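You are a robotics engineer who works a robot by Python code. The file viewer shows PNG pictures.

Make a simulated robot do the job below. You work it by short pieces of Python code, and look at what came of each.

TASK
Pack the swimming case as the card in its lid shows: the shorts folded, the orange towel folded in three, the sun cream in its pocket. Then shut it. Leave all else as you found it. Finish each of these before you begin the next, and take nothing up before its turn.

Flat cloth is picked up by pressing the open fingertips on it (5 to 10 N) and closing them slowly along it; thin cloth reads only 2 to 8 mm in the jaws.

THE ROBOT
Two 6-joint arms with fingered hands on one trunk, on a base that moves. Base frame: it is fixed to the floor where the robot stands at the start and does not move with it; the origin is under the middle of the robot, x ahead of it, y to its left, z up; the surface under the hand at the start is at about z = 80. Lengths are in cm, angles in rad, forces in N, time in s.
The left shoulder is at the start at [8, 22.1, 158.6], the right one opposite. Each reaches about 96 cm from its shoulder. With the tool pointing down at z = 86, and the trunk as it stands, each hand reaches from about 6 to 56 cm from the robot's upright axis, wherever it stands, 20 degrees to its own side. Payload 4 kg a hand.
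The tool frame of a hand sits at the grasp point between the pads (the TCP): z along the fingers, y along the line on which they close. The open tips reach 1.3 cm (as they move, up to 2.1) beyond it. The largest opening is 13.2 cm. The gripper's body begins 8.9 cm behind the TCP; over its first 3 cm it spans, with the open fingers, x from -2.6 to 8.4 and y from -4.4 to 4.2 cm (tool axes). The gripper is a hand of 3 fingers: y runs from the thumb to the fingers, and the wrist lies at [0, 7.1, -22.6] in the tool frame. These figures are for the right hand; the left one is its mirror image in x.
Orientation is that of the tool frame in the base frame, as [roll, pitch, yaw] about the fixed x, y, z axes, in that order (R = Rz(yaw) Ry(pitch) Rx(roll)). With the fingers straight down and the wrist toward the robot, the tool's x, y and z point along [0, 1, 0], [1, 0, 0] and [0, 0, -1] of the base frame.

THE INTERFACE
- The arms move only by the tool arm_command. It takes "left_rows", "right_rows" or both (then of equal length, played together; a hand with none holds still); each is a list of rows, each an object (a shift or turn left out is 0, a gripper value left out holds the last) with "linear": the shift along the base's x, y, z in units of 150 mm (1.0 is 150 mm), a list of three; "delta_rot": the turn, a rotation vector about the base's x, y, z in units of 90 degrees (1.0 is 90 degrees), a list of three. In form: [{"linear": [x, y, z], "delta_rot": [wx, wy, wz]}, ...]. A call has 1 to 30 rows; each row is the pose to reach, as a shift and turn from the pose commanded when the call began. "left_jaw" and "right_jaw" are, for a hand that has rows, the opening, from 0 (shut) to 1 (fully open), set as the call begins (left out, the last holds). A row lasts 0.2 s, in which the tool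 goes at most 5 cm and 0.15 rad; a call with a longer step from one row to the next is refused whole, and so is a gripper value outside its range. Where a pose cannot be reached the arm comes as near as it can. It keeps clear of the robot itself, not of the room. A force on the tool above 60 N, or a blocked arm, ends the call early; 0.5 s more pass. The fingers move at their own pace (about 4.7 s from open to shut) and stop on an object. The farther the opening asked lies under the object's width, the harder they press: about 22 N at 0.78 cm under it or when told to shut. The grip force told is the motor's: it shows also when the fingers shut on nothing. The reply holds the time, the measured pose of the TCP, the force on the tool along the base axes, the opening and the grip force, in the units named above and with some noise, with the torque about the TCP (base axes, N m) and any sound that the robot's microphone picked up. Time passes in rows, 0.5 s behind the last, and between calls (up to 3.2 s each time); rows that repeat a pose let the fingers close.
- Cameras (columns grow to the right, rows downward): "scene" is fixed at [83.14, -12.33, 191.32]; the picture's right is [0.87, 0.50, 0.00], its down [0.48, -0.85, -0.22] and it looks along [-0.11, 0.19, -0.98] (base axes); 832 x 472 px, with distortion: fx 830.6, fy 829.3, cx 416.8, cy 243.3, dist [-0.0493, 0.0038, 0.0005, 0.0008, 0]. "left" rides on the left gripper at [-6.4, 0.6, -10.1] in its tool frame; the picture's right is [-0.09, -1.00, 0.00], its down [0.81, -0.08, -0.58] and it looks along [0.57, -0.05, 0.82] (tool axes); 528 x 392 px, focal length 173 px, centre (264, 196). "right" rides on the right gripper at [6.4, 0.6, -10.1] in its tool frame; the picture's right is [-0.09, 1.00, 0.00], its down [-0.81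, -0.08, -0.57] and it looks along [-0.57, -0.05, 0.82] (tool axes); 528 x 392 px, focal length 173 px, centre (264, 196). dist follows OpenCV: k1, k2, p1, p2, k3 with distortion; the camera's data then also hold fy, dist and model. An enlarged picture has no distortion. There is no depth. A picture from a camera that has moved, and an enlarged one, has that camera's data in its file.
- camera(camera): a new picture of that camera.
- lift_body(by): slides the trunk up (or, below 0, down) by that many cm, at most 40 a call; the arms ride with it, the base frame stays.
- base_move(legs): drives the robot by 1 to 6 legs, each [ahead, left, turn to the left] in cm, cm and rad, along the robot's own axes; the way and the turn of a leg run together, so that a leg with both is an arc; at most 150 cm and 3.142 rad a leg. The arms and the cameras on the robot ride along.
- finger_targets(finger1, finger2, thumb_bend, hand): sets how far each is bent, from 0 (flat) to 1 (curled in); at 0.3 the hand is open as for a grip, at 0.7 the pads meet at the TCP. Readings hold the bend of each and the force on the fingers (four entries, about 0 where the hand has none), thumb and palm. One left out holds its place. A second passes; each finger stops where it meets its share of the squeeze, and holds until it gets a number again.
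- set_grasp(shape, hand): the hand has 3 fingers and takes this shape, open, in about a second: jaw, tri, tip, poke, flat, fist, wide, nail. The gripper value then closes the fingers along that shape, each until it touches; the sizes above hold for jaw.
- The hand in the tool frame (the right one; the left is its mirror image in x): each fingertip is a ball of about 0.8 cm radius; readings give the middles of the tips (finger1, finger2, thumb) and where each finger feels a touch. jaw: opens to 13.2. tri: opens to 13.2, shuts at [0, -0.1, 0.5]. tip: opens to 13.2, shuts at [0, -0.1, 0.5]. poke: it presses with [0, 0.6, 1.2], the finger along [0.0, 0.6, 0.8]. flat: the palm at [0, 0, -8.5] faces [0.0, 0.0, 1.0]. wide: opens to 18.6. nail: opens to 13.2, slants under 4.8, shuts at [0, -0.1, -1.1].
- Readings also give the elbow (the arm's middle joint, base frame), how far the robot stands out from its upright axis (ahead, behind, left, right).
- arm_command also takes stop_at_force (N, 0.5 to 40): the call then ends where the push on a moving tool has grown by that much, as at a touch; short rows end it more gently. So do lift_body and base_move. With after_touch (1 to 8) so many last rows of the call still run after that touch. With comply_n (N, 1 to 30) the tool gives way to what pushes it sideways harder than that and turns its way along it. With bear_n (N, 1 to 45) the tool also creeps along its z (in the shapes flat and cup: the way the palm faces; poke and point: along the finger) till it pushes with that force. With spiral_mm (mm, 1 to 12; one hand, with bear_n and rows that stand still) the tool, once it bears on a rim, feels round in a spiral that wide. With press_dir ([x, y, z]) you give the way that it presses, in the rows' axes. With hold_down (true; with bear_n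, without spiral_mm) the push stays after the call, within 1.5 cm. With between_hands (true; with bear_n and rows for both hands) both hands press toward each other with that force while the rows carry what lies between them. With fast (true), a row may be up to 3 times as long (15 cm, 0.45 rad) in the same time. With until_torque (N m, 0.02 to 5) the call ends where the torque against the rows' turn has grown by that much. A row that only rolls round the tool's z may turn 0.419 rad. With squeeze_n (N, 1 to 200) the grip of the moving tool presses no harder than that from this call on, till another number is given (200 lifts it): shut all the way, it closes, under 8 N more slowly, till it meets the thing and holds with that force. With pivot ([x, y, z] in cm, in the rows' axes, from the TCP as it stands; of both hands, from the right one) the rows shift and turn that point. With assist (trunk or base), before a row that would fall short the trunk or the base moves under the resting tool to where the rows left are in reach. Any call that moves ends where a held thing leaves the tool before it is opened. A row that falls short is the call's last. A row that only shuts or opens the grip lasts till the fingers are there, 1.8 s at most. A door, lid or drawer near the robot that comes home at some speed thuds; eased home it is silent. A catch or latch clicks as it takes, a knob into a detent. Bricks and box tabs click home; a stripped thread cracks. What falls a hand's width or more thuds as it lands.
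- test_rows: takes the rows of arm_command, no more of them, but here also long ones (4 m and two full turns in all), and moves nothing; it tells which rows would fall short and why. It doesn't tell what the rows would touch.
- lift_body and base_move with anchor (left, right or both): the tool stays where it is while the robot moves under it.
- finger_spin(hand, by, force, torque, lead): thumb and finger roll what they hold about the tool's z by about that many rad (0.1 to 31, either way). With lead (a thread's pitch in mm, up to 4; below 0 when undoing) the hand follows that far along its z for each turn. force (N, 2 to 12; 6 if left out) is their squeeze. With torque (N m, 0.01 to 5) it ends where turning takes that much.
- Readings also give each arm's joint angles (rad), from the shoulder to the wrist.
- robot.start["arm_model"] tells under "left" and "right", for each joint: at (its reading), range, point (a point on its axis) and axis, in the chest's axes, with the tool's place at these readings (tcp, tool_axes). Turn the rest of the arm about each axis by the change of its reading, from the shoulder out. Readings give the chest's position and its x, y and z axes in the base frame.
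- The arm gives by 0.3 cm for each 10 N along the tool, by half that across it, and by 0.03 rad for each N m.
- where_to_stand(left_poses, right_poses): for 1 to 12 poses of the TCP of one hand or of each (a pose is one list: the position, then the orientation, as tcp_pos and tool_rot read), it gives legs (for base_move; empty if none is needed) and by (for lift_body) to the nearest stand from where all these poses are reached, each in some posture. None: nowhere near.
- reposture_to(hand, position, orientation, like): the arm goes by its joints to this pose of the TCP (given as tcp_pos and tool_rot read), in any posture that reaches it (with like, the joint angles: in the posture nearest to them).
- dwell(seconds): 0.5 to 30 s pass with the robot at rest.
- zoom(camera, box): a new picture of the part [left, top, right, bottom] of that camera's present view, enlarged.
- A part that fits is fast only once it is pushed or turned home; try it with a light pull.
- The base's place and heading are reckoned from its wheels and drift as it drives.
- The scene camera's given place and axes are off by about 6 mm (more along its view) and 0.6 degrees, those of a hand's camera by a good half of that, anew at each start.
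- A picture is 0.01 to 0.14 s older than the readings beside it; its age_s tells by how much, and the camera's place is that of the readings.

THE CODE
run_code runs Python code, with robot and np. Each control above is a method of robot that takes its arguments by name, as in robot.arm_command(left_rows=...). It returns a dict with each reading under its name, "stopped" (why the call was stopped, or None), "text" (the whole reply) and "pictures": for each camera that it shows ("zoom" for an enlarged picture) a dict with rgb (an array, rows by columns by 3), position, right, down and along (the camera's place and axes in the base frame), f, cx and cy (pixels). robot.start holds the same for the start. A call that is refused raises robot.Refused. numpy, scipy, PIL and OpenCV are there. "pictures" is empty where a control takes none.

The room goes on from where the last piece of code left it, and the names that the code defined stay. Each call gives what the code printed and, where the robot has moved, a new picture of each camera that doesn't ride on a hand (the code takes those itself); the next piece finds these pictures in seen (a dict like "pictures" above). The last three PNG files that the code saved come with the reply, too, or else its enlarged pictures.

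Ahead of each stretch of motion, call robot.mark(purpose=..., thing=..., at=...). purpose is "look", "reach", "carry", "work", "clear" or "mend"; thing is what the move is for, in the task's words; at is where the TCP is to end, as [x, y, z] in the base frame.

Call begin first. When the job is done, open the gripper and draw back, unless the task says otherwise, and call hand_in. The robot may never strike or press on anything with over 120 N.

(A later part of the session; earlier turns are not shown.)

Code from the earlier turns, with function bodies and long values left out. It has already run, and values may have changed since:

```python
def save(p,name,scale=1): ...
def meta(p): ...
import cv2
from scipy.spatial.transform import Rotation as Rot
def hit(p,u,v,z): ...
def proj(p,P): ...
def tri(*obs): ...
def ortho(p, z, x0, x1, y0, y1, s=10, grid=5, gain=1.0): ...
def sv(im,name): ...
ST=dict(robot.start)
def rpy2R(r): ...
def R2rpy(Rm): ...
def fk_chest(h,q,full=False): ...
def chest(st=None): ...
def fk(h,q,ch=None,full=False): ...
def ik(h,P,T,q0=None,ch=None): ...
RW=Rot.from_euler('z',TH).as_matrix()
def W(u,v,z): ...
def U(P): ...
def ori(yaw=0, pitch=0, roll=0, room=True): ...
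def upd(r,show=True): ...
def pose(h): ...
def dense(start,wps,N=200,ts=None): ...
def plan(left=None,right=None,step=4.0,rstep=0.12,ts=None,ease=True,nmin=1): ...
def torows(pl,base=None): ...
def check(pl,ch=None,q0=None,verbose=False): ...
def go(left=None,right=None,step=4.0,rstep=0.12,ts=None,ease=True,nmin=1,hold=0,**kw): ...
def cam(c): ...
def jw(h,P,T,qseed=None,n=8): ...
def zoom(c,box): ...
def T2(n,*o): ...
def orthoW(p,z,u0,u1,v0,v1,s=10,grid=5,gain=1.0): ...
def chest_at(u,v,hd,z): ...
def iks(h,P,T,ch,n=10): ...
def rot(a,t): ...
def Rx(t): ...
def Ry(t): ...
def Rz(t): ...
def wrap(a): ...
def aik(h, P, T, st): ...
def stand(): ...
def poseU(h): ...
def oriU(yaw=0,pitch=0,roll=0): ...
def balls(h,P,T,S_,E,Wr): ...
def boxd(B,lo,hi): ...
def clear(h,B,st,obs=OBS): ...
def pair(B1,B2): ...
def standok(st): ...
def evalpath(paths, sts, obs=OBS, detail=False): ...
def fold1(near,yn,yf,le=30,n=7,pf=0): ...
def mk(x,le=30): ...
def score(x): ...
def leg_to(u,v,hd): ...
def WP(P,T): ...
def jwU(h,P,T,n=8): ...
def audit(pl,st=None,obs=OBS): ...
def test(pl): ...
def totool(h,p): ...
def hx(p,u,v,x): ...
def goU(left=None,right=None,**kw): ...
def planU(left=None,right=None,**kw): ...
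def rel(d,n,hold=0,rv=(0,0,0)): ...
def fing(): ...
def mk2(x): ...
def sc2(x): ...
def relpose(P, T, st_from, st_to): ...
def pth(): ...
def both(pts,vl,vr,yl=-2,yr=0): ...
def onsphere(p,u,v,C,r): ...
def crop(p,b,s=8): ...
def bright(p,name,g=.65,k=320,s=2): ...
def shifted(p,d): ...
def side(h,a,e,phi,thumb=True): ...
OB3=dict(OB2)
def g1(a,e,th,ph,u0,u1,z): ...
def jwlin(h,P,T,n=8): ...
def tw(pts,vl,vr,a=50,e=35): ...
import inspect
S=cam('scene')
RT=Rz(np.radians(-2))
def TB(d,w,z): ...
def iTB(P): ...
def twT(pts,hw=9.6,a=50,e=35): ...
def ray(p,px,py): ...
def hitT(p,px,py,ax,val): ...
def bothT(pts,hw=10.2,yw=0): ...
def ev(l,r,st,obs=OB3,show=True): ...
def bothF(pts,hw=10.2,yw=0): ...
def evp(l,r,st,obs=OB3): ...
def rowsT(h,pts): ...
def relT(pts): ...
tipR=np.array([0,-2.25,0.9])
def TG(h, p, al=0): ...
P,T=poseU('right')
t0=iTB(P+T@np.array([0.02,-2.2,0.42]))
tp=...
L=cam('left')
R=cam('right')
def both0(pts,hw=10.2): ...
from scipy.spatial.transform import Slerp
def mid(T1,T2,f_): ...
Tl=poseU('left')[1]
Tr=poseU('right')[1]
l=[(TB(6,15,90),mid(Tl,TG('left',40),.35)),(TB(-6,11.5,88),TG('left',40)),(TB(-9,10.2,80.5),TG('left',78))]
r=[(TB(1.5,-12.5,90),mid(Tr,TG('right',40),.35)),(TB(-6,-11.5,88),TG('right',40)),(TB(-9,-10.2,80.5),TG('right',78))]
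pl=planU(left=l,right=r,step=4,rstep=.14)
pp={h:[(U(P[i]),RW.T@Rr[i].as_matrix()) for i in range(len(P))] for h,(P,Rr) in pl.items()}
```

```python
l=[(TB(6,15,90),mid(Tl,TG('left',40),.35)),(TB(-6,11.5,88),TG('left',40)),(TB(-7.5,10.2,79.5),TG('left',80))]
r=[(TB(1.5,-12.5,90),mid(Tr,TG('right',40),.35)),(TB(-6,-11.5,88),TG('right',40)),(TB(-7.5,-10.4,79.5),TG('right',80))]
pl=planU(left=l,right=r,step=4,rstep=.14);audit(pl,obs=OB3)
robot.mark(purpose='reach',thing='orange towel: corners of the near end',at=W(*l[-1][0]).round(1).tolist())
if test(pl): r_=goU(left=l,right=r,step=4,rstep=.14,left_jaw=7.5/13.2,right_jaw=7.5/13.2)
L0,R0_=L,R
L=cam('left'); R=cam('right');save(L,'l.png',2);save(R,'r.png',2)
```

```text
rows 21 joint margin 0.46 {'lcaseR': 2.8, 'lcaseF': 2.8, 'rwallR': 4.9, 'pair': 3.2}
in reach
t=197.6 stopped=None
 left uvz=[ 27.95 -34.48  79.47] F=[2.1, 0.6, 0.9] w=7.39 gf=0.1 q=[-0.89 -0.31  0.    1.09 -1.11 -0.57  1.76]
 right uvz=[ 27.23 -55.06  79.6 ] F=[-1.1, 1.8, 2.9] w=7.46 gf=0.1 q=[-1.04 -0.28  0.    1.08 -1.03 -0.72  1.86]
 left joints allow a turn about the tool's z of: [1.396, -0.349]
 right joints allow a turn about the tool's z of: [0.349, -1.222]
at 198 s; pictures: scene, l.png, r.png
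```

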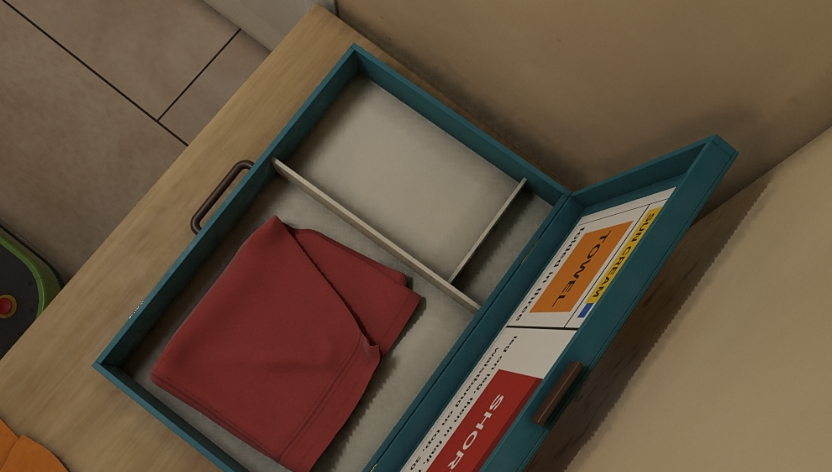

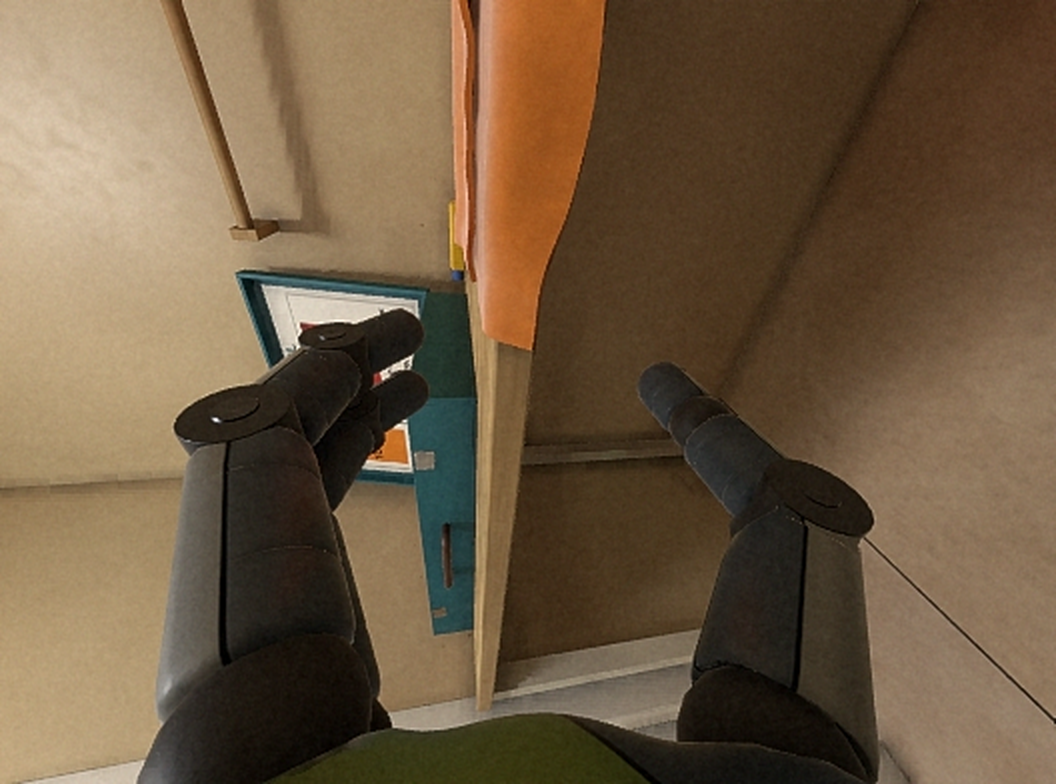

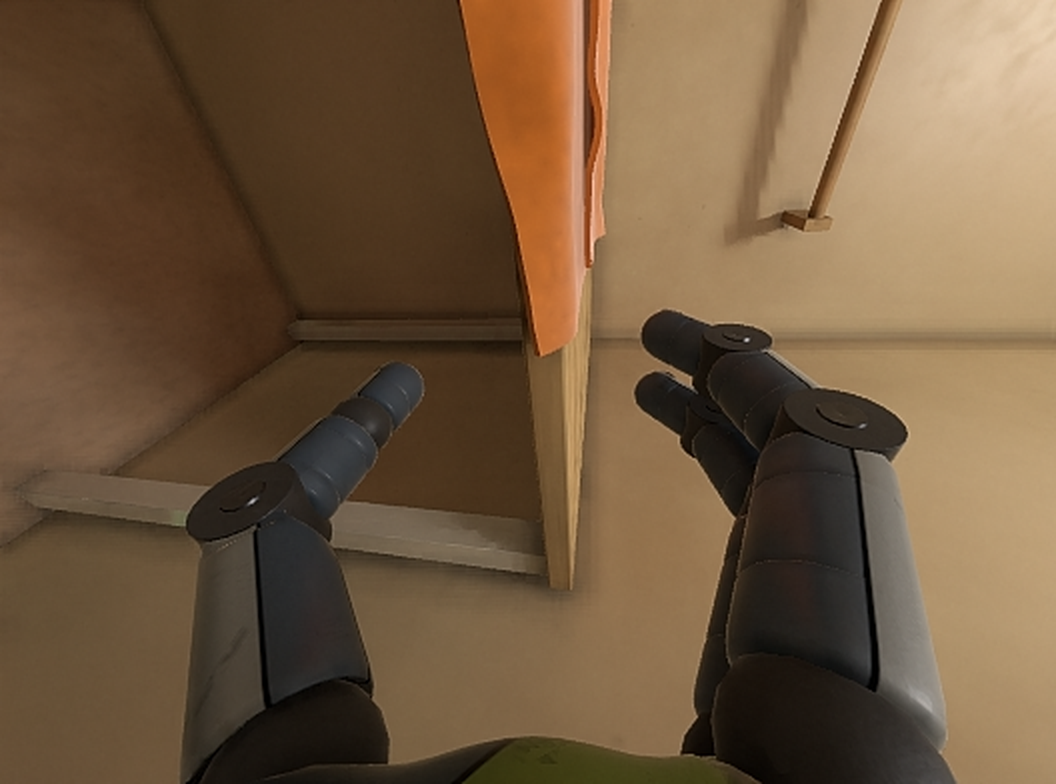

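```python
save(zoom('left',[200,90,320,200]),'z1.png',1.6);save(zoom('right',[215,90,335,200]),'z2.png',1.6)
def TT(n,*o):
    X,e=tri(*o);print(n,iTB(U(X)).round(1),e);return iTB(U(X))
TT('right corner',(R0_,446/2,71/2),(R,539/2,356/2))
print('L corner',[hitT(L,532/2,351/2,1,w).round(1) for w in(11.8,12.2,12.6)])
print('R corner',[hitT(R,539/2,356/2,1,w).round(1) for w in(-12.2,-12.6)])
print('edge top/bottom L',hitT(L,497/2,380/2,0,.5).round(1),hitT(L,529/2,380/2,0,.5).round(1),'R',hitT(R,561/2,380/2,0,.5).round(1),hitT(R,529/2,380/2,0,.5).round(1))
for dd in(-.5,-1,-1.5): print(dd,[hitT(L,x/2,y/2,0,dd).round(1).tolist() for x,y in[(538,300),(560,230),(590,140),(606,0)]],[hitT(R,x/2,y/2,0,dd).round(1).tolist() for x,y in[(528,300),(510,220),(485,130),(458,0)]])
TT('table right corner',(R,574/2,589/2),(L0,278/2,287/2))
```

```text
right corner [ 97.1 -89.9 274.7] [229.97, 229.97]
L corner [array([-2.7, 11.8, 78.3]), array([-2. , 12.2, 78.2]), array([-1.2, 12.6, 78. ])]
R corner [array([ -2.7, -12.2,  79.2]), array([ -2. , -12.6,  79.1])]
edge top/bottom L [ 0.5 15.6 79.5] [ 0.5 15.6 77.5] R [  0.5 -15.7  79.8] [  0.5 -15.8  77.8]
-0.5 [[-0.5, 10.0, 77.8], [-0.5, 6.7, 77.2], [-0.5, 3.3, 76.4], [-0.5, -0.6, 76.7]] [[-0.5, -10.2, 78.5], [-0.5, -6.5, 78.0], [-0.5, -3.2, 77.4], [-0.5, 0.4, 77.0]]
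-1 [[-1.0, 9.9, 77.9], [-1.0, 6.6, 77.3], [-1.0, 3.3, 76.6], [-1.0, -0.5, 76.8]] [[-1.0, -10.0, 78.6], [-1.0, -6.4, 78.1], [-1.0, -3.2, 77.5], [-1.0, 0.3, 77.2]]
-1.5 [[-1.5, 9.7, 78.0], [-1.5, 6.5, 77.4], [-1.5, 3.3, 76.8], [-1.5, -0.4, 77.0]] [[-1.5, -9.8, 78.7], [-1.5, -6.3, 78.2], [-1.5, -3.2, 77.7], [-1.5, 0.1, 77.3]]
table right corner [-53.6  71.6  88.8] [21.95, 21.95]
at 198 s; pictures: z1.png, z2.png
```

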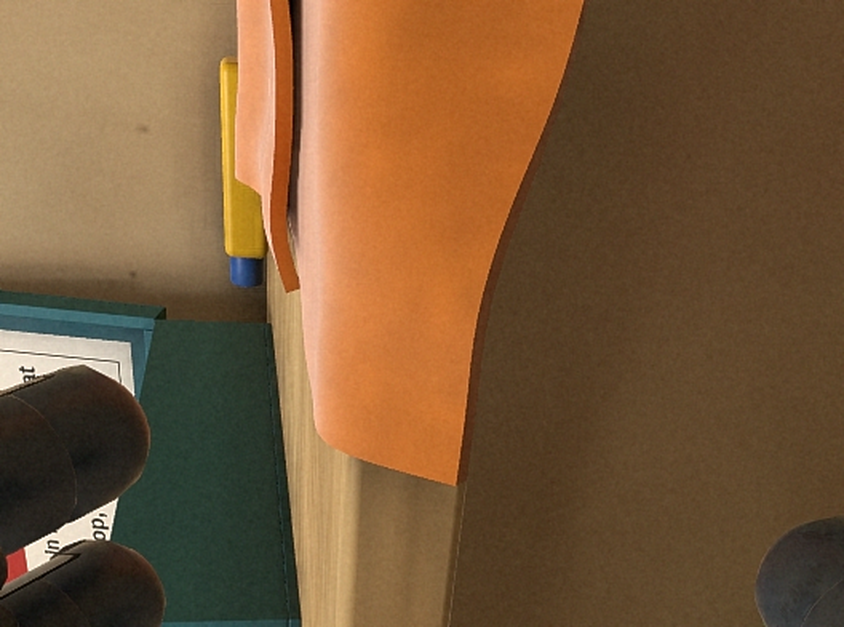

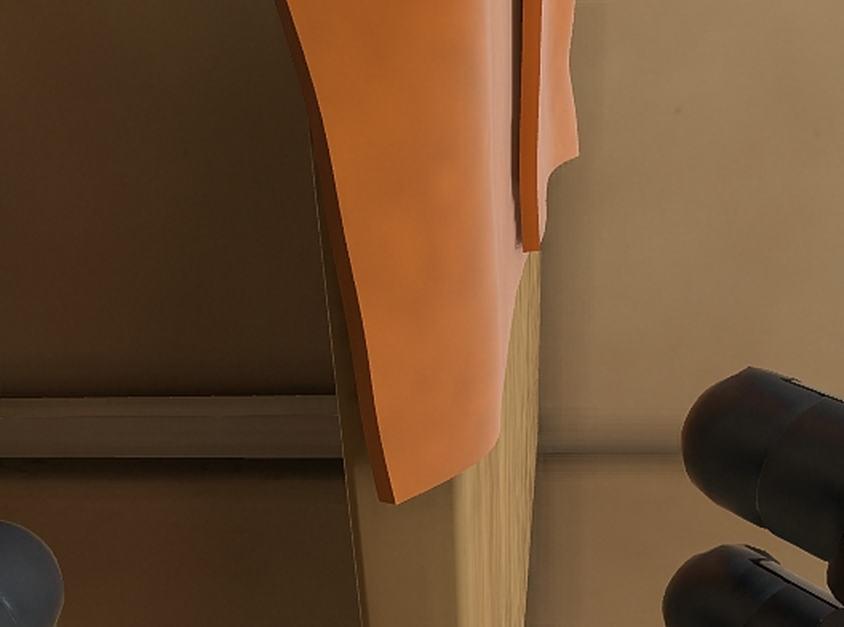

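```python
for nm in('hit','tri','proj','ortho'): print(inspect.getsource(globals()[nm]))
import types
for n_,fn in list(globals().items()):
    if isinstance(fn,types.FunctionType):
        def names(c): 
            s_=set(c.co_names)
            for k_ in c.co_consts:
                if isinstance(k_,types.CodeType): s_|=names(k_)
            return s_
        u_=names(fn.__code__)&{'ray','mid','ev','TT','TB','TG','FL','relT','rowsT','evp','L0','R0_','RT','OT','Z1','t0','Tl','Tr','pp','pl','pts','l','r'}
        if u_: print(n_,u_)
print({k:v for k,v in S.items() if k!='rgb'})
```

```text
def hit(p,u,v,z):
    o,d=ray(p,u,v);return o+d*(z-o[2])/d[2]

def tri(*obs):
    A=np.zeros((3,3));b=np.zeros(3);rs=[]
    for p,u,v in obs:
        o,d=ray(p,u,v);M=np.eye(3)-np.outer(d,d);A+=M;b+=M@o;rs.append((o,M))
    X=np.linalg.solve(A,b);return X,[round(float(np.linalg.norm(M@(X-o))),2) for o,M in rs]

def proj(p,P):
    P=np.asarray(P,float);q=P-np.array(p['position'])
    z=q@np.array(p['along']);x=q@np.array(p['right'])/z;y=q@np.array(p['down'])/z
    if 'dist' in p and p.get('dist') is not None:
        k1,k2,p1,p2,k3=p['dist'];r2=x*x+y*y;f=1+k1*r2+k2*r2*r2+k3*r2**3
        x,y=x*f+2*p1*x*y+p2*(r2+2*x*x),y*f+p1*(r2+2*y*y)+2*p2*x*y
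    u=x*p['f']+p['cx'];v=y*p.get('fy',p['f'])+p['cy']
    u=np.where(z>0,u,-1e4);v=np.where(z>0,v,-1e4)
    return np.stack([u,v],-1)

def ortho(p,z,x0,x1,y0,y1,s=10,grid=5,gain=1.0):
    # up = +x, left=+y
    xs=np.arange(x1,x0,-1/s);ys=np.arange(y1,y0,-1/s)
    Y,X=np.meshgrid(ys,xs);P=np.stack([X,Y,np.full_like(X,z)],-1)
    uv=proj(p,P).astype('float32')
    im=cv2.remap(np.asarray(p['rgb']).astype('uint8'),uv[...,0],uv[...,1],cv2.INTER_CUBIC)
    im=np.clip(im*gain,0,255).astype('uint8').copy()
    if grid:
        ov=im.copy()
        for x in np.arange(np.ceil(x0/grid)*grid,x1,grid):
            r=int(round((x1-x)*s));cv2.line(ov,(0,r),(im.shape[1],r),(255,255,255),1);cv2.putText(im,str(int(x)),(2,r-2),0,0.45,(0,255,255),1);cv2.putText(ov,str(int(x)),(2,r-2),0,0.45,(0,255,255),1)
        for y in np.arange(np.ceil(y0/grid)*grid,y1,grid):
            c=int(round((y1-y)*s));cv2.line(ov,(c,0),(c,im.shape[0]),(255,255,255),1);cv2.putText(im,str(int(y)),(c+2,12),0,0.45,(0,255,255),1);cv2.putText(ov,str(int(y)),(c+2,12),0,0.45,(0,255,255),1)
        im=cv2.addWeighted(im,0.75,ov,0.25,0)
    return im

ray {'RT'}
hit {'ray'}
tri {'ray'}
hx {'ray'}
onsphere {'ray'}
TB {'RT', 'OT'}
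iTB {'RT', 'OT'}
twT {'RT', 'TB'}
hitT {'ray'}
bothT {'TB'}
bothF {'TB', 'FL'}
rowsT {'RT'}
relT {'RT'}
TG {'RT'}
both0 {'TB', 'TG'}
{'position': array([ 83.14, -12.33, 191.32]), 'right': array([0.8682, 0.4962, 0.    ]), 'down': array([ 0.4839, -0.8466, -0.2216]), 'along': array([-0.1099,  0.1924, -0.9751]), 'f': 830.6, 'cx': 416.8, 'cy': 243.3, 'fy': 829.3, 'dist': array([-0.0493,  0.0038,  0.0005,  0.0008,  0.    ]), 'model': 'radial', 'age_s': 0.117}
at 198 s; pictures: none, as the robot has not moved
```

```python
def ray(p,u,v):
    x=(u-p['cx'])/p['f'];y=(v-p['cy'])/p.get('fy',p['f'])
    if p.get('dist') is not None:
        K=np.array([[p['f'],0,p['cx']],[0,p.get('fy',p['f']),p['cy']],[0,0,1.]])
        x,y=cv2.undistortPoints(np.array([[[u,v]]],float),K,np.array(p['dist'],float))[0,0]
    d=np.array(p['along'])+x*np.array(p['right'])+y*np.array(p['down'])
    return np.array(p['position'],float),d/np.linalg.norm(d)
def hitT(p,px,py,ax,val):
    o,d=ray(p,px,py);o=iTB(U(o));d=RT.T@RW.T@d;return o+d*(val-o[ax])/d[ax]
TT('right corner',(R0_,446/2,71/2),(R,539/2,356/2))
TT('flap right corner',(R0_,390/2,404/2),(R,594/2,267/2))
TT('flap left corner',(L0,551/2,276/2),(L,475/2,281/2))
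TT('table right corner',(R,574/2,589/2),(L0,278/2,287/2))
TT('table left corner',(R0_,792/2,333/2),(L,478/2,710/2))
print(ST['left_fingertips'],ST['right_fingertips'])
```

```text
right corner [ -2.2 -12.4  79.2] [0.11, 0.11]
flap right corner [ 10.6 -12.3  81.3] [0.48, 0.48]
flap left corner [10.1 12.6 80.5] [0.07, 0.07]
table right corner [  1.2 -43.1  79.8] [0.35, 0.35]
table left corner [ 0.  85.3 79.9] [0.16, 0.16]
[[-1.16, 4.43, 0.52], [1.19, 4.5, 0.47], [0.06, -4.62, 0.4]] [[1.29, 4.54, 0.56], [-1.18, 4.49, 0.45], [-0.01, -4.76, 0.37]]
at 198 s; pictures: none, as the robot has not moved
```

```python
l=[(TB(-3,10.45,80.0),TG('left',81)),(TB(-0.5,10.5,80.5),TG('left',82))]
r=[(TB(-3,-10.65,80.0),TG('right',81)),(TB(-0.4,-10.7,80.5),TG('right',82))]
robot.mark(purpose='reach',thing='orange towel: corners of the near end',at=W(*l[-1][0]).round(1).tolist())
r_=goU(left=l,right=r,step=2.2)
L1,R1=L,R
L=cam('left'); R=cam('right');save(L,'l.png',2);save(R,'r.png',2)
TT('left corner',(L1,532/2,351/2),(L1,532/2,351/2)) if False else None
print(iTB(poseU('left')[0]),iTB(poseU('right')[0]))
```

```text
t=199.2 stopped=None
 left uvz=[ 34.95 -34.41  80.48] F=[1.9, 0.5, 1.4] w=7.39 gf=0.0 q=[-0.6  -0.21  0.    1.03 -1.15 -0.4   1.55]
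 right uvz=[ 34.26 -55.59  80.48] F=[-1.3, 1.8, 2.7] w=7.46 gf=0.1 q=[-0.72 -0.2   0.    1.02 -1.12 -0.53  1.67]
 left joints allow a turn about the tool's z of: [1.222, -0.349]
 right joints allow a turn about the tool's z of: [0.349, -1.222]
[-0.46314719 10.48323678 80.48      ] [ -0.41636108 -10.71357927  80.48      ]
at 199 s; pictures: scene, l.png, r.png
```

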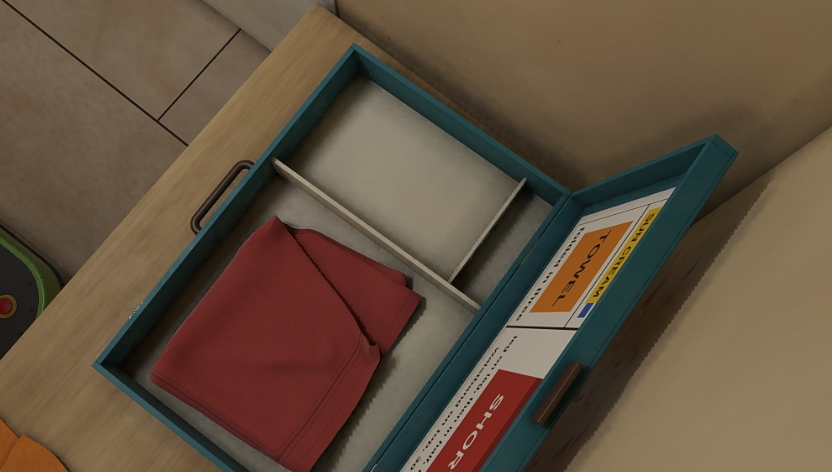

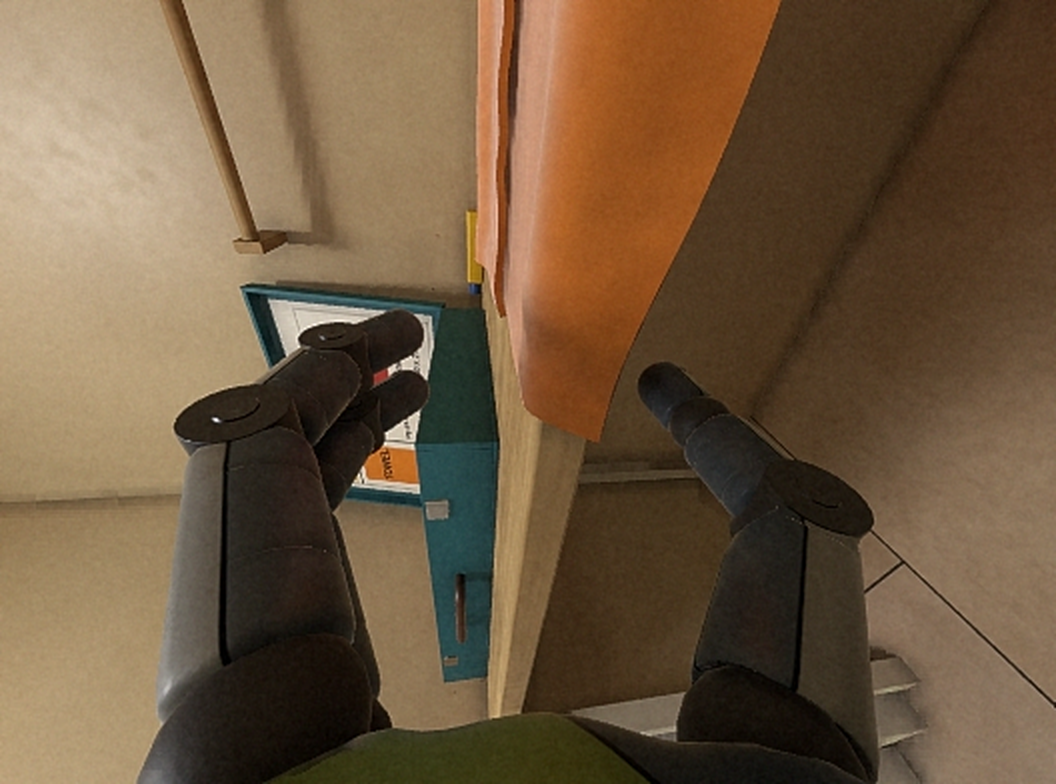

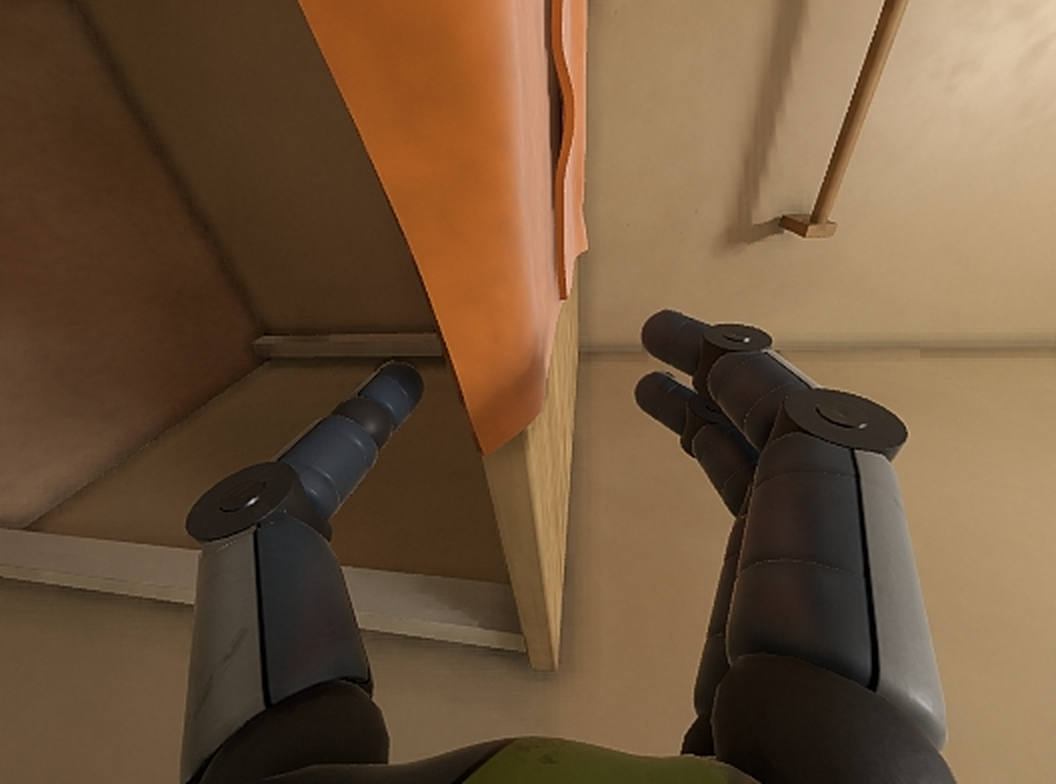

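```python
TT('left corner',(L1,532/2,351/2),(L,600/2,443/2))
TT('right corner',(R1,539/2,356/2),(R,485/2,456/2))
TT('left edge cross',(L1,497/2,341/2),(L,543/2,421/2))
TT('right edge cross',(R1,561/2,347/2),(R,524/2,431/2))
for nm,p,pts in(('L',L,[(627,360),(650,310),(680,250)]),('R',R,[(455,370),(440,320),(420,265)])):
    for dd in(-1,-1.5,-2): print(nm,dd,[hitT(p,x/2,y/2,0,dd).round(1).tolist() for x,y in pts])
for nm,p,pts in(('L',L1,[(535,320),(538,300),(548,265),(560,230)]),('R',R1,[(533,330),(528,300),(520,260),(510,220)])):
    for dd in(-1,-1.5,-2): print(nm,'old',dd,[hitT(p,x/2,y/2,0,dd).round(1).tolist() for x,y in pts])
```

```text
left corner [-2.3 12.  78.2] [0.02, 0.02]
right corner [ -2.5 -12.3  79.2] [0.04, 0.04]
left edge cross [-0.6 12.3 79.8] [0.02, 0.02]
right edge cross [ -0.7 -12.8  80.1] [0.08, 0.08]
L -1 [[-1.0, 9.5, 77.4], [-1.0, 7.7, 77.1], [-1.0, 6.0, 76.8]]
L -1.5 [[-1.5, 9.2, 77.7], [-1.5, 7.6, 77.4], [-1.5, 5.9, 77.1]]
L -2 [[-2.0, 8.9, 77.9], [-2.0, 7.4, 77.7], [-2.0, 5.8, 77.4]]
R -1 [[-1.0, -10.0, 78.2], [-1.0, -8.2, 78.2], [-1.0, -6.6, 78.0]]
R -1.5 [[-1.5, -9.7, 78.5], [-1.5, -8.0, 78.4], [-1.5, -6.4, 78.3]]
R -2 [[-2.0, -9.4, 78.7], [-2.0, -7.8, 78.7], [-2.0, -6.3, 78.5]]
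L old -1 [[-1.0, 10.9, 78.0], [-1.0, 9.9, 77.9], [-1.0, 8.1, 77.6], [-1.0, 6.6, 77.3]]
L old -1.5 [[-1.5, 10.7, 78.1], [-1.5, 9.7, 78.0], [-1.5, 8.0, 77.8], [-1.5, 6.5, 77.4]]
L old -2 [[-2.0, 10.5, 78.2], [-2.0, 9.5, 78.2], [-2.0, 7.9, 77.9], [-2.0, 6.4, 77.6]]
R old -1 [[-1.0, -11.6, 78.7], [-1.0, -10.0, 78.6], [-1.0, -8.1, 78.4], [-1.0, -6.4, 78.1]]
R old -1.5 [[-1.5, -11.4, 78.8], [-1.5, -9.8, 78.7], [-1.5, -8.0, 78.5], [-1.5, -6.3, 78.2]]
R old -2 [[-2.0, -11.2, 78.9], [-2.0, -9.7, 78.8], [-2.0, -7.9, 78.6], [-2.0, -6.3, 78.4]]
at 199 s; pictures: none, as the robot has not moved
```

```python
robot.mark(purpose='reach',thing='orange towel: grip the near corners',at=W(*TB(-.9,10.5,80.5)).round(1).tolist())
pp_=[(-.4*min(1,(i+1)/8),0,0) for i in range(14)]
r_=upd(robot.arm_command(left_rows=relT(pp_),right_rows=relT(pp_),left_jaw=0,right_jaw=0))
L=cam('left'); R=cam('right');save(L,'l.png',2);save(R,'r.png',2)
print(ST['left_finger forces'],ST['right_finger forces'],ST['left_fingertips'],ST['right_fingertips'])
```

```text
t=206.0 stopped=None
 left uvz=[ 34.44 -34.36  80.75] F=[1.2, 0.5, 7.8] w=0.84 gf=22.3 q=[-0.61 -0.22  0.    1.05 -1.15 -0.41  1.56]
 right uvz=[ 33.67 -55.49  80.59] F=[-3.6, 2.6, 6.6] w=0.23 gf=21.9 q=[-0.74 -0.2   0.    1.03 -1.13 -0.55  1.7 ]
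 left_mean force: [2.77, 0.3, 6.07]
 right_mean force: [-3.16, 2.32, 7.77]
 left joints allow a turn about the tool's z of: [1.222, -0.349]
 right joints allow a turn about the tool's z of: [0.349, -1.222]
[0.0, 0.0, 0.1, 0.1, 0.0, 0.0] [0.0, 0.0, 0.1, 0.0, 0.0, 0.1] [[-1.22, -0.12, 0.3], [1.15, 0.0, 0.35], [0.0, -1.45, 0.15]] [[1.24, -0.01, 0.52], [-1.2, 0.08, 0.45], [0.03, -1.13, 0.1]]
at 206 s; pictures: scene, l.png, r.png
```

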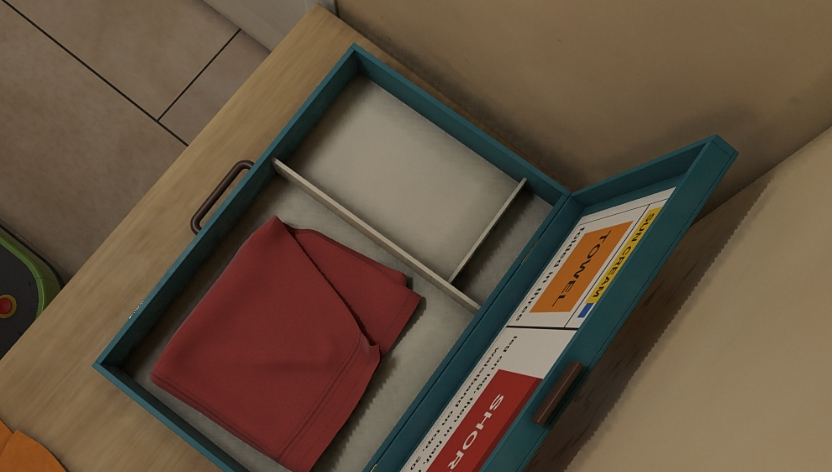

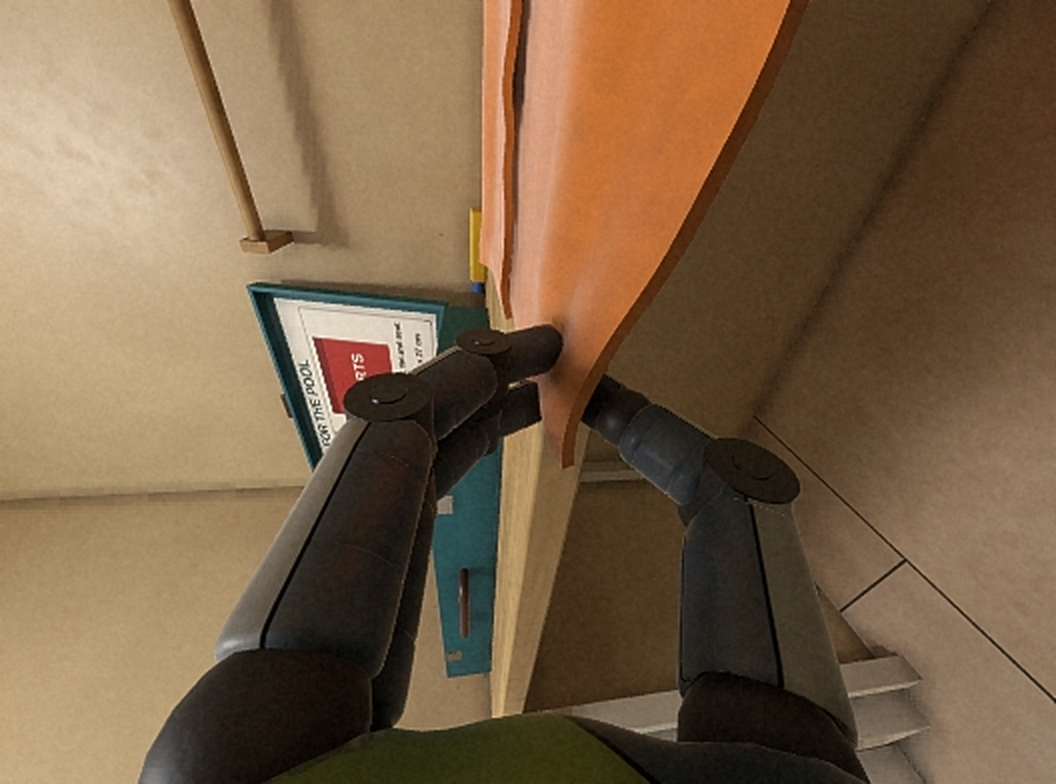

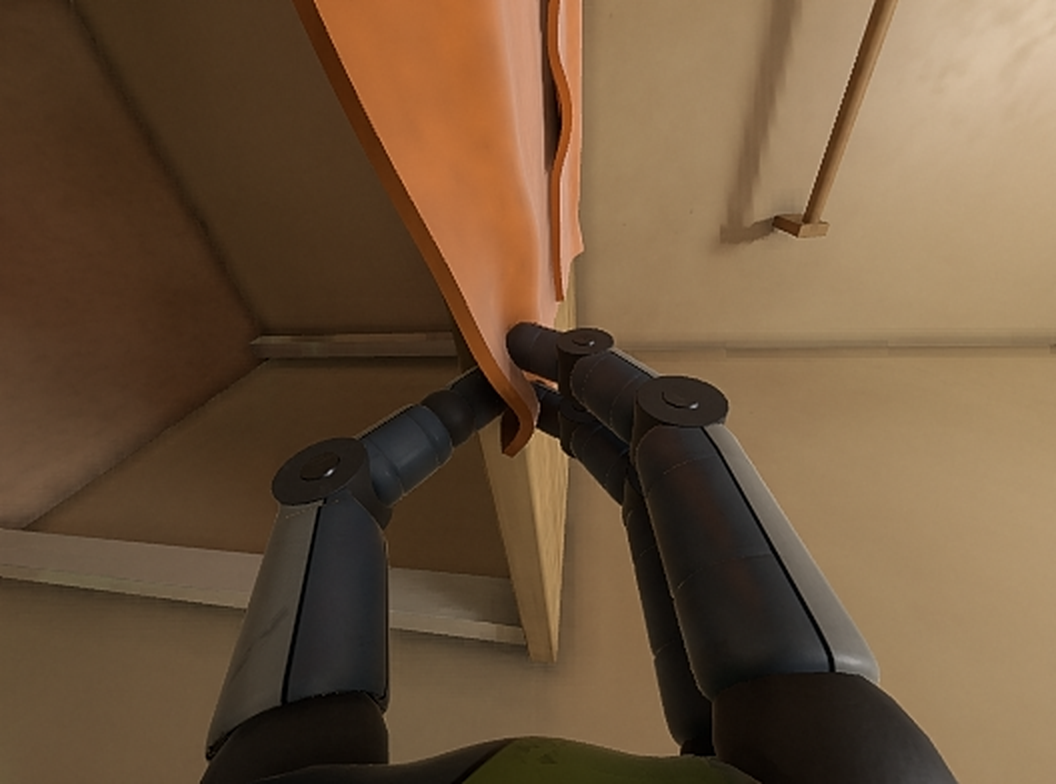

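```python
robot.mark(purpose='work',thing='orange towel: second fold, draw it toward the edge',at=W(*TB(-2.5,10.5,81.3)).round(1).tolist())
pp_=[(-.2,0,.1),(-.4,0,.2),(-.6,0,.3),(-.9,0,.4),(-1.4,0,.7)]
r_=upd(robot.arm_command(left_rows=relT(pp_),right_rows=relT(pp_)))
L=cam('left'); R=cam('right');save(L,'l.png',2);save(R,'r.png',2)
print(ST['left_finger forces'],ST['right_finger forces'],ST['left_fingertips'],ST['right_fingertips'])
print(iTB(poseU('left')[0]),iTB(poseU('right')[0]))
```

```text
t=207.6 stopped=None
 left uvz=[ 33.18 -34.31  81.22] F=[2.8, 0.3, 1.4] w=0.63 gf=21.4 q=[-0.66 -0.26  0.    1.11 -1.11 -0.45  1.54]
 right uvz=[ 32.45 -55.52  81.16] F=[-0.6, 1.9, 2.8] w=0.25 gf=22.0 q=[-0.79 -0.24  0.    1.09 -1.09 -0.59  1.7 ]
 left joints allow a turn about the tool's z of: [1.396, -0.349]
 right joints allow a turn about the tool's z of: [0.349, -1.222]
[0.0, 0.0, 0.0, 0.0, 0.0, 0.0] [0.0, 0.1, 0.0, 0.1, 0.0, 0.0] [[-1.22, -0.12, 0.3], [1.14, -0.38, 0.28], [0.0, -1.45, 0.15]] [[1.24, -0.01, 0.52], [-1.2, 0.08, 0.45], [0.03, -1.13, 0.1]]
[-2.23838974 10.51507852 81.22      ] [ -2.22811817 -10.70755785  81.16      ]
at 208 s; pictures: scene, l.png, r.png
```

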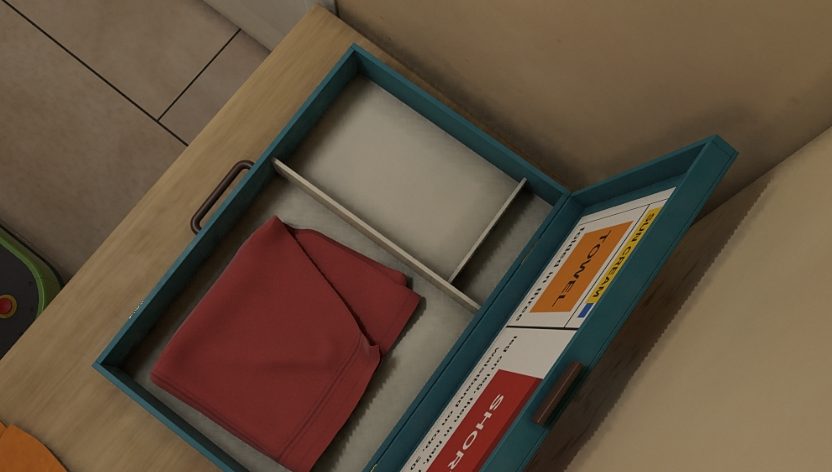

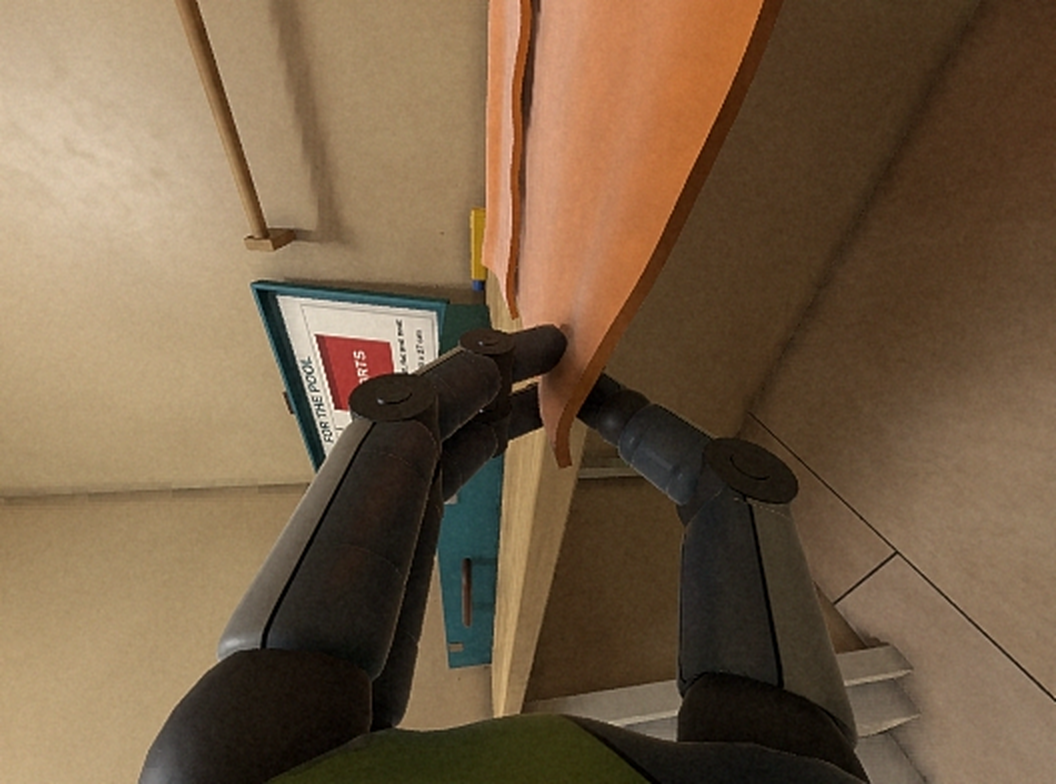

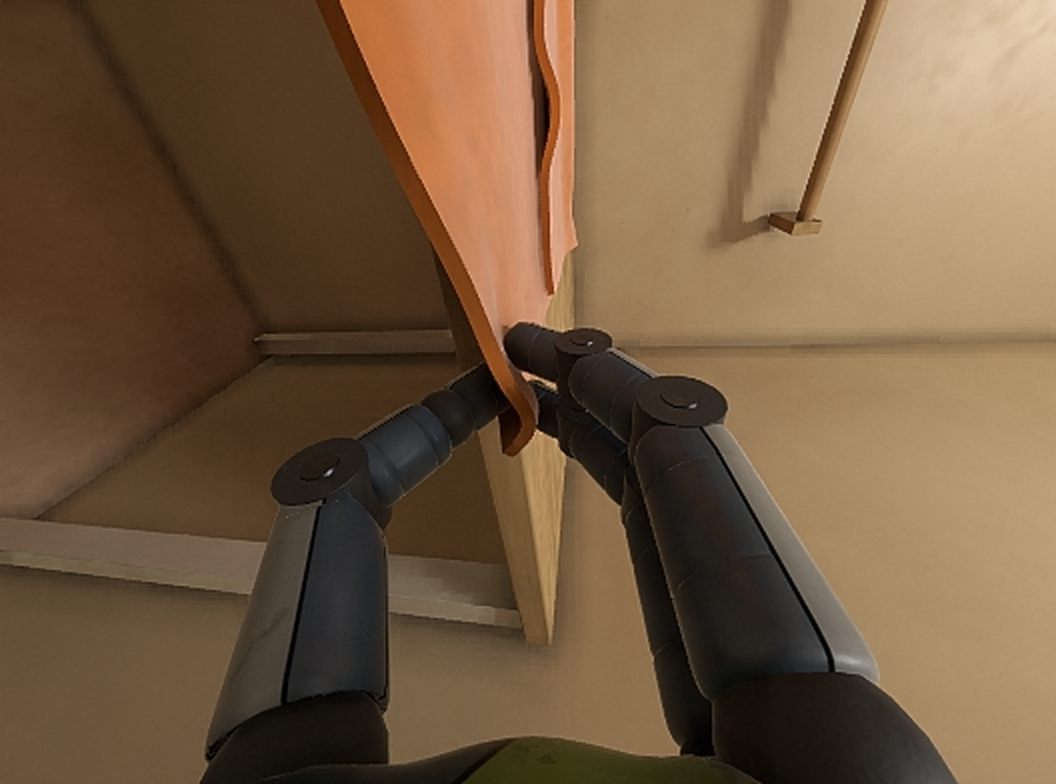

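```python
def bothW(pts,wl=10.5,wr=-10.7): return [(TB(d,wl,z),TG('left',p)) for d,z,p in pts],[(TB(d,wr,z),TG('right',p)) for d,z,p in pts]
l,r=bothW([(-5,82.8,66),(-9.5,84,46),(-13.2,84.4,33)],10.4,-10.6)
robot.mark(purpose='work',thing='orange towel: second fold, draw it toward the edge',at=W(*l[-1][0]).round(1).tolist())
pl=planU(left=l,right=r,step=1.6,rstep=.1);audit(pl,obs=OB3)
if test(pl): r_=goU(left=l,right=r,step=1.6,rstep=.1)
L=cam('left'); R=cam('right');save(L,'l.png',2);save(R,'r.png',2)
print(iTB(poseU('left')[0]),iTB(poseU('right')[0]))
```

```text
rows 10 joint margin 0.56 {'rwallR': 5.8, 'pair': 3.6}
in reach
t=210.8 stopped=None
 left uvz=[ 22.18 -34.1   84.38] F=[0.8, -0.4, 0.4] w=0.57 gf=22.3 q=[-0.56 -0.43  0.    1.78  0.06 -1.45  0.51]
 right uvz=[ 21.53 -54.98  84.42] F=[0.2, 1.6, 1.1] w=0.25 gf=22.0 q=[-0.66 -0.42  0.    1.77  0.07 -1.44  0.68]
 left joints allow a turn about the tool's z of: [3.84, -2.094]
 right joints allow a turn about the tool's z of: [1.92, -4.189]
[-13.23986433  10.34907641  84.38      ] [-13.15786435 -10.54897556  84.42      ]
at 211 s; pictures: scene, l.png, r.png
```

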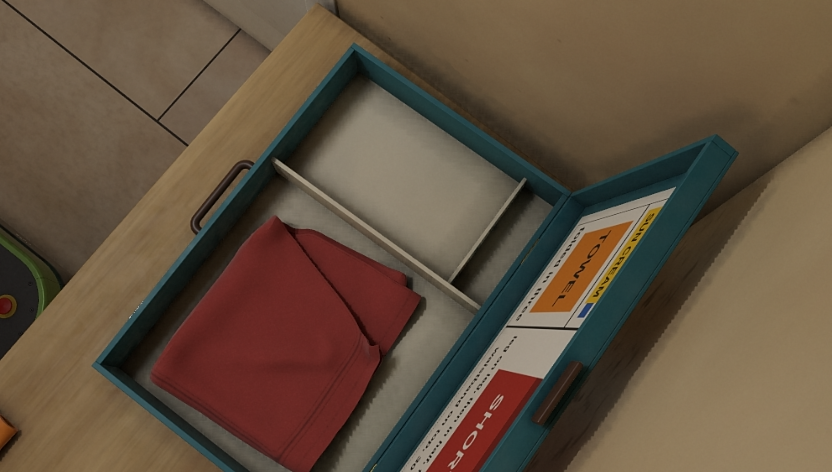

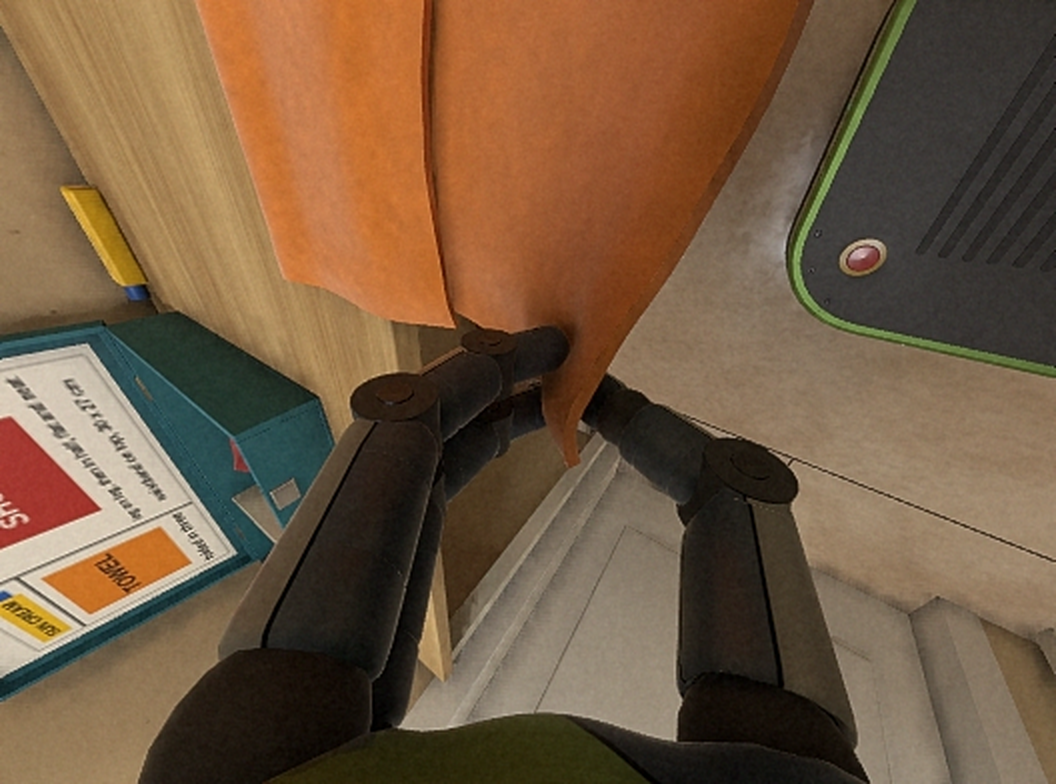

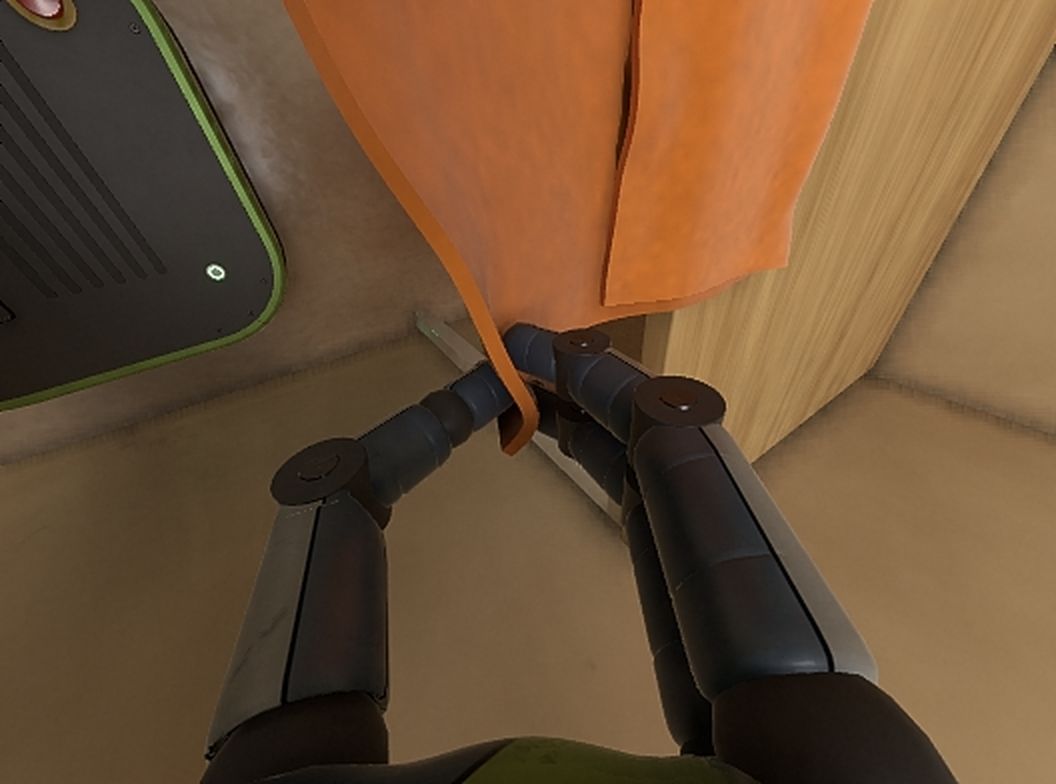

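```python
print('L inner corner',[hitT(L,456/2,329/2,2,z).round(1) for z in(79.5,80,80.5,81)])
print('R inner corner',[hitT(R,603/2,306/2,2,z).round(1) for z in(79.5,80,80.5,81)])
print('L fold',[hitT(L,284/2,279/2,2,z).round(1) for z in(81,81.5,82)],hitT(L,196/2,0,2,81.5).round(1))
print('R fold',[hitT(R,787/2,267/2,2,z).round(1) for z in(81,81.5,82)],hitT(R,870/2,0,2,81.5).round(1))
print('edge',hitT(L,393/2,325/2,2,79.8).round(1),hitT(R,672/2,315/2,2,79.9).round(1))
print('inner end mid',hitT(L,425/2,0,2,80.3).round(1),hitT(L,425/2,160/2,2,80.3).round(1),hitT(R,633/2,0,2,80.3).round(1),hitT(R,620/2,160/2,2,80.3).round(1))
```

```text
L inner corner [array([-5.2, 12.9, 79.5]), array([-5.7, 12.6, 80. ]), array([-6.2, 12.3, 80.5]), array([-6.6, 11.9, 81. ])]
R inner corner [array([ -4.9, -11.7,  79.5]), array([ -5.4, -11.4,  80. ]), array([ -5.9, -11.1,  80.5]), array([ -6.3, -10.9,  81. ])]
L fold [array([10.6, 13.6, 81. ]), array([ 9.4, 13.2, 81.5]), array([ 8.2, 12.8, 82. ])] [ 9.5 -0.5 81.5]
R fold [array([ 12.6, -13.2,  81. ]), array([ 11.3, -12.8,  81.5]), array([ 10. , -12.4,  82. ])] [10.7  0.5 81.5]
edge [ 0.1 14.3 79.8] [  0.9 -13.9  79.9]
inner end mid [-5.  -0.  80.3] [-4.4  4.8 80.3] [-4.8 -0.1 80.3] [-5.  -4.8 80.3]
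at 211 s; pictures: none, as the robot has not moved
```

```python
l,r=bothW([(-12,88.2,30),(-9,91.8,27),(-4.2,93,24),(0.3,90.5,18),(3.3,86.8,10),(4.3,84.3,5)],10.4,-10.6)
robot.mark(purpose='work',thing='orange towel: second fold, near third over the middle',at=W(*l[-1][0]).round(1).tolist())
pl=planU(left=l,right=r,step=1.8,rstep=.1);audit(pl,obs=OB3)
if test(pl): r_=goU(left=l,right=r,step=1.8,rstep=.1)
L=cam('left'); R=cam('right');save(L,'l.png',2);save(R,'r.png',2)
print(iTB(poseU('left')[0]),iTB(poseU('right')[0]))
```

```text
rows 16 joint margin 0.02 {'lbody': 5.1, 'rbody': 5.3, 'pair': 3.5}
in reach
t=214.7 stopped=None
 left uvz=[ 39.77 -34.67  84.26] F=[-0.7, -0.9, 0.5] w=0.57 gf=22.4 q=[-0.25  0.32  0.    0.99  0.13 -1.91  0.22]
 right uvz=[ 38.97 -55.65  84.2 ] F=[0.2, 0.6, 0.1] w=0.27 gf=22.0 q=[-0.25  0.29  0.    1.03  0.17 -1.91  0.29]
 left joints allow a turn about the tool's z of: [3.316, -2.793]
 right joints allow a turn about the tool's z of: [2.618, -3.316]
[ 4.35623265 10.39116069 84.26      ] [  4.29217447 -10.61017251  84.2       ]
at 215 s; pictures: scene, l.png, r.png
```

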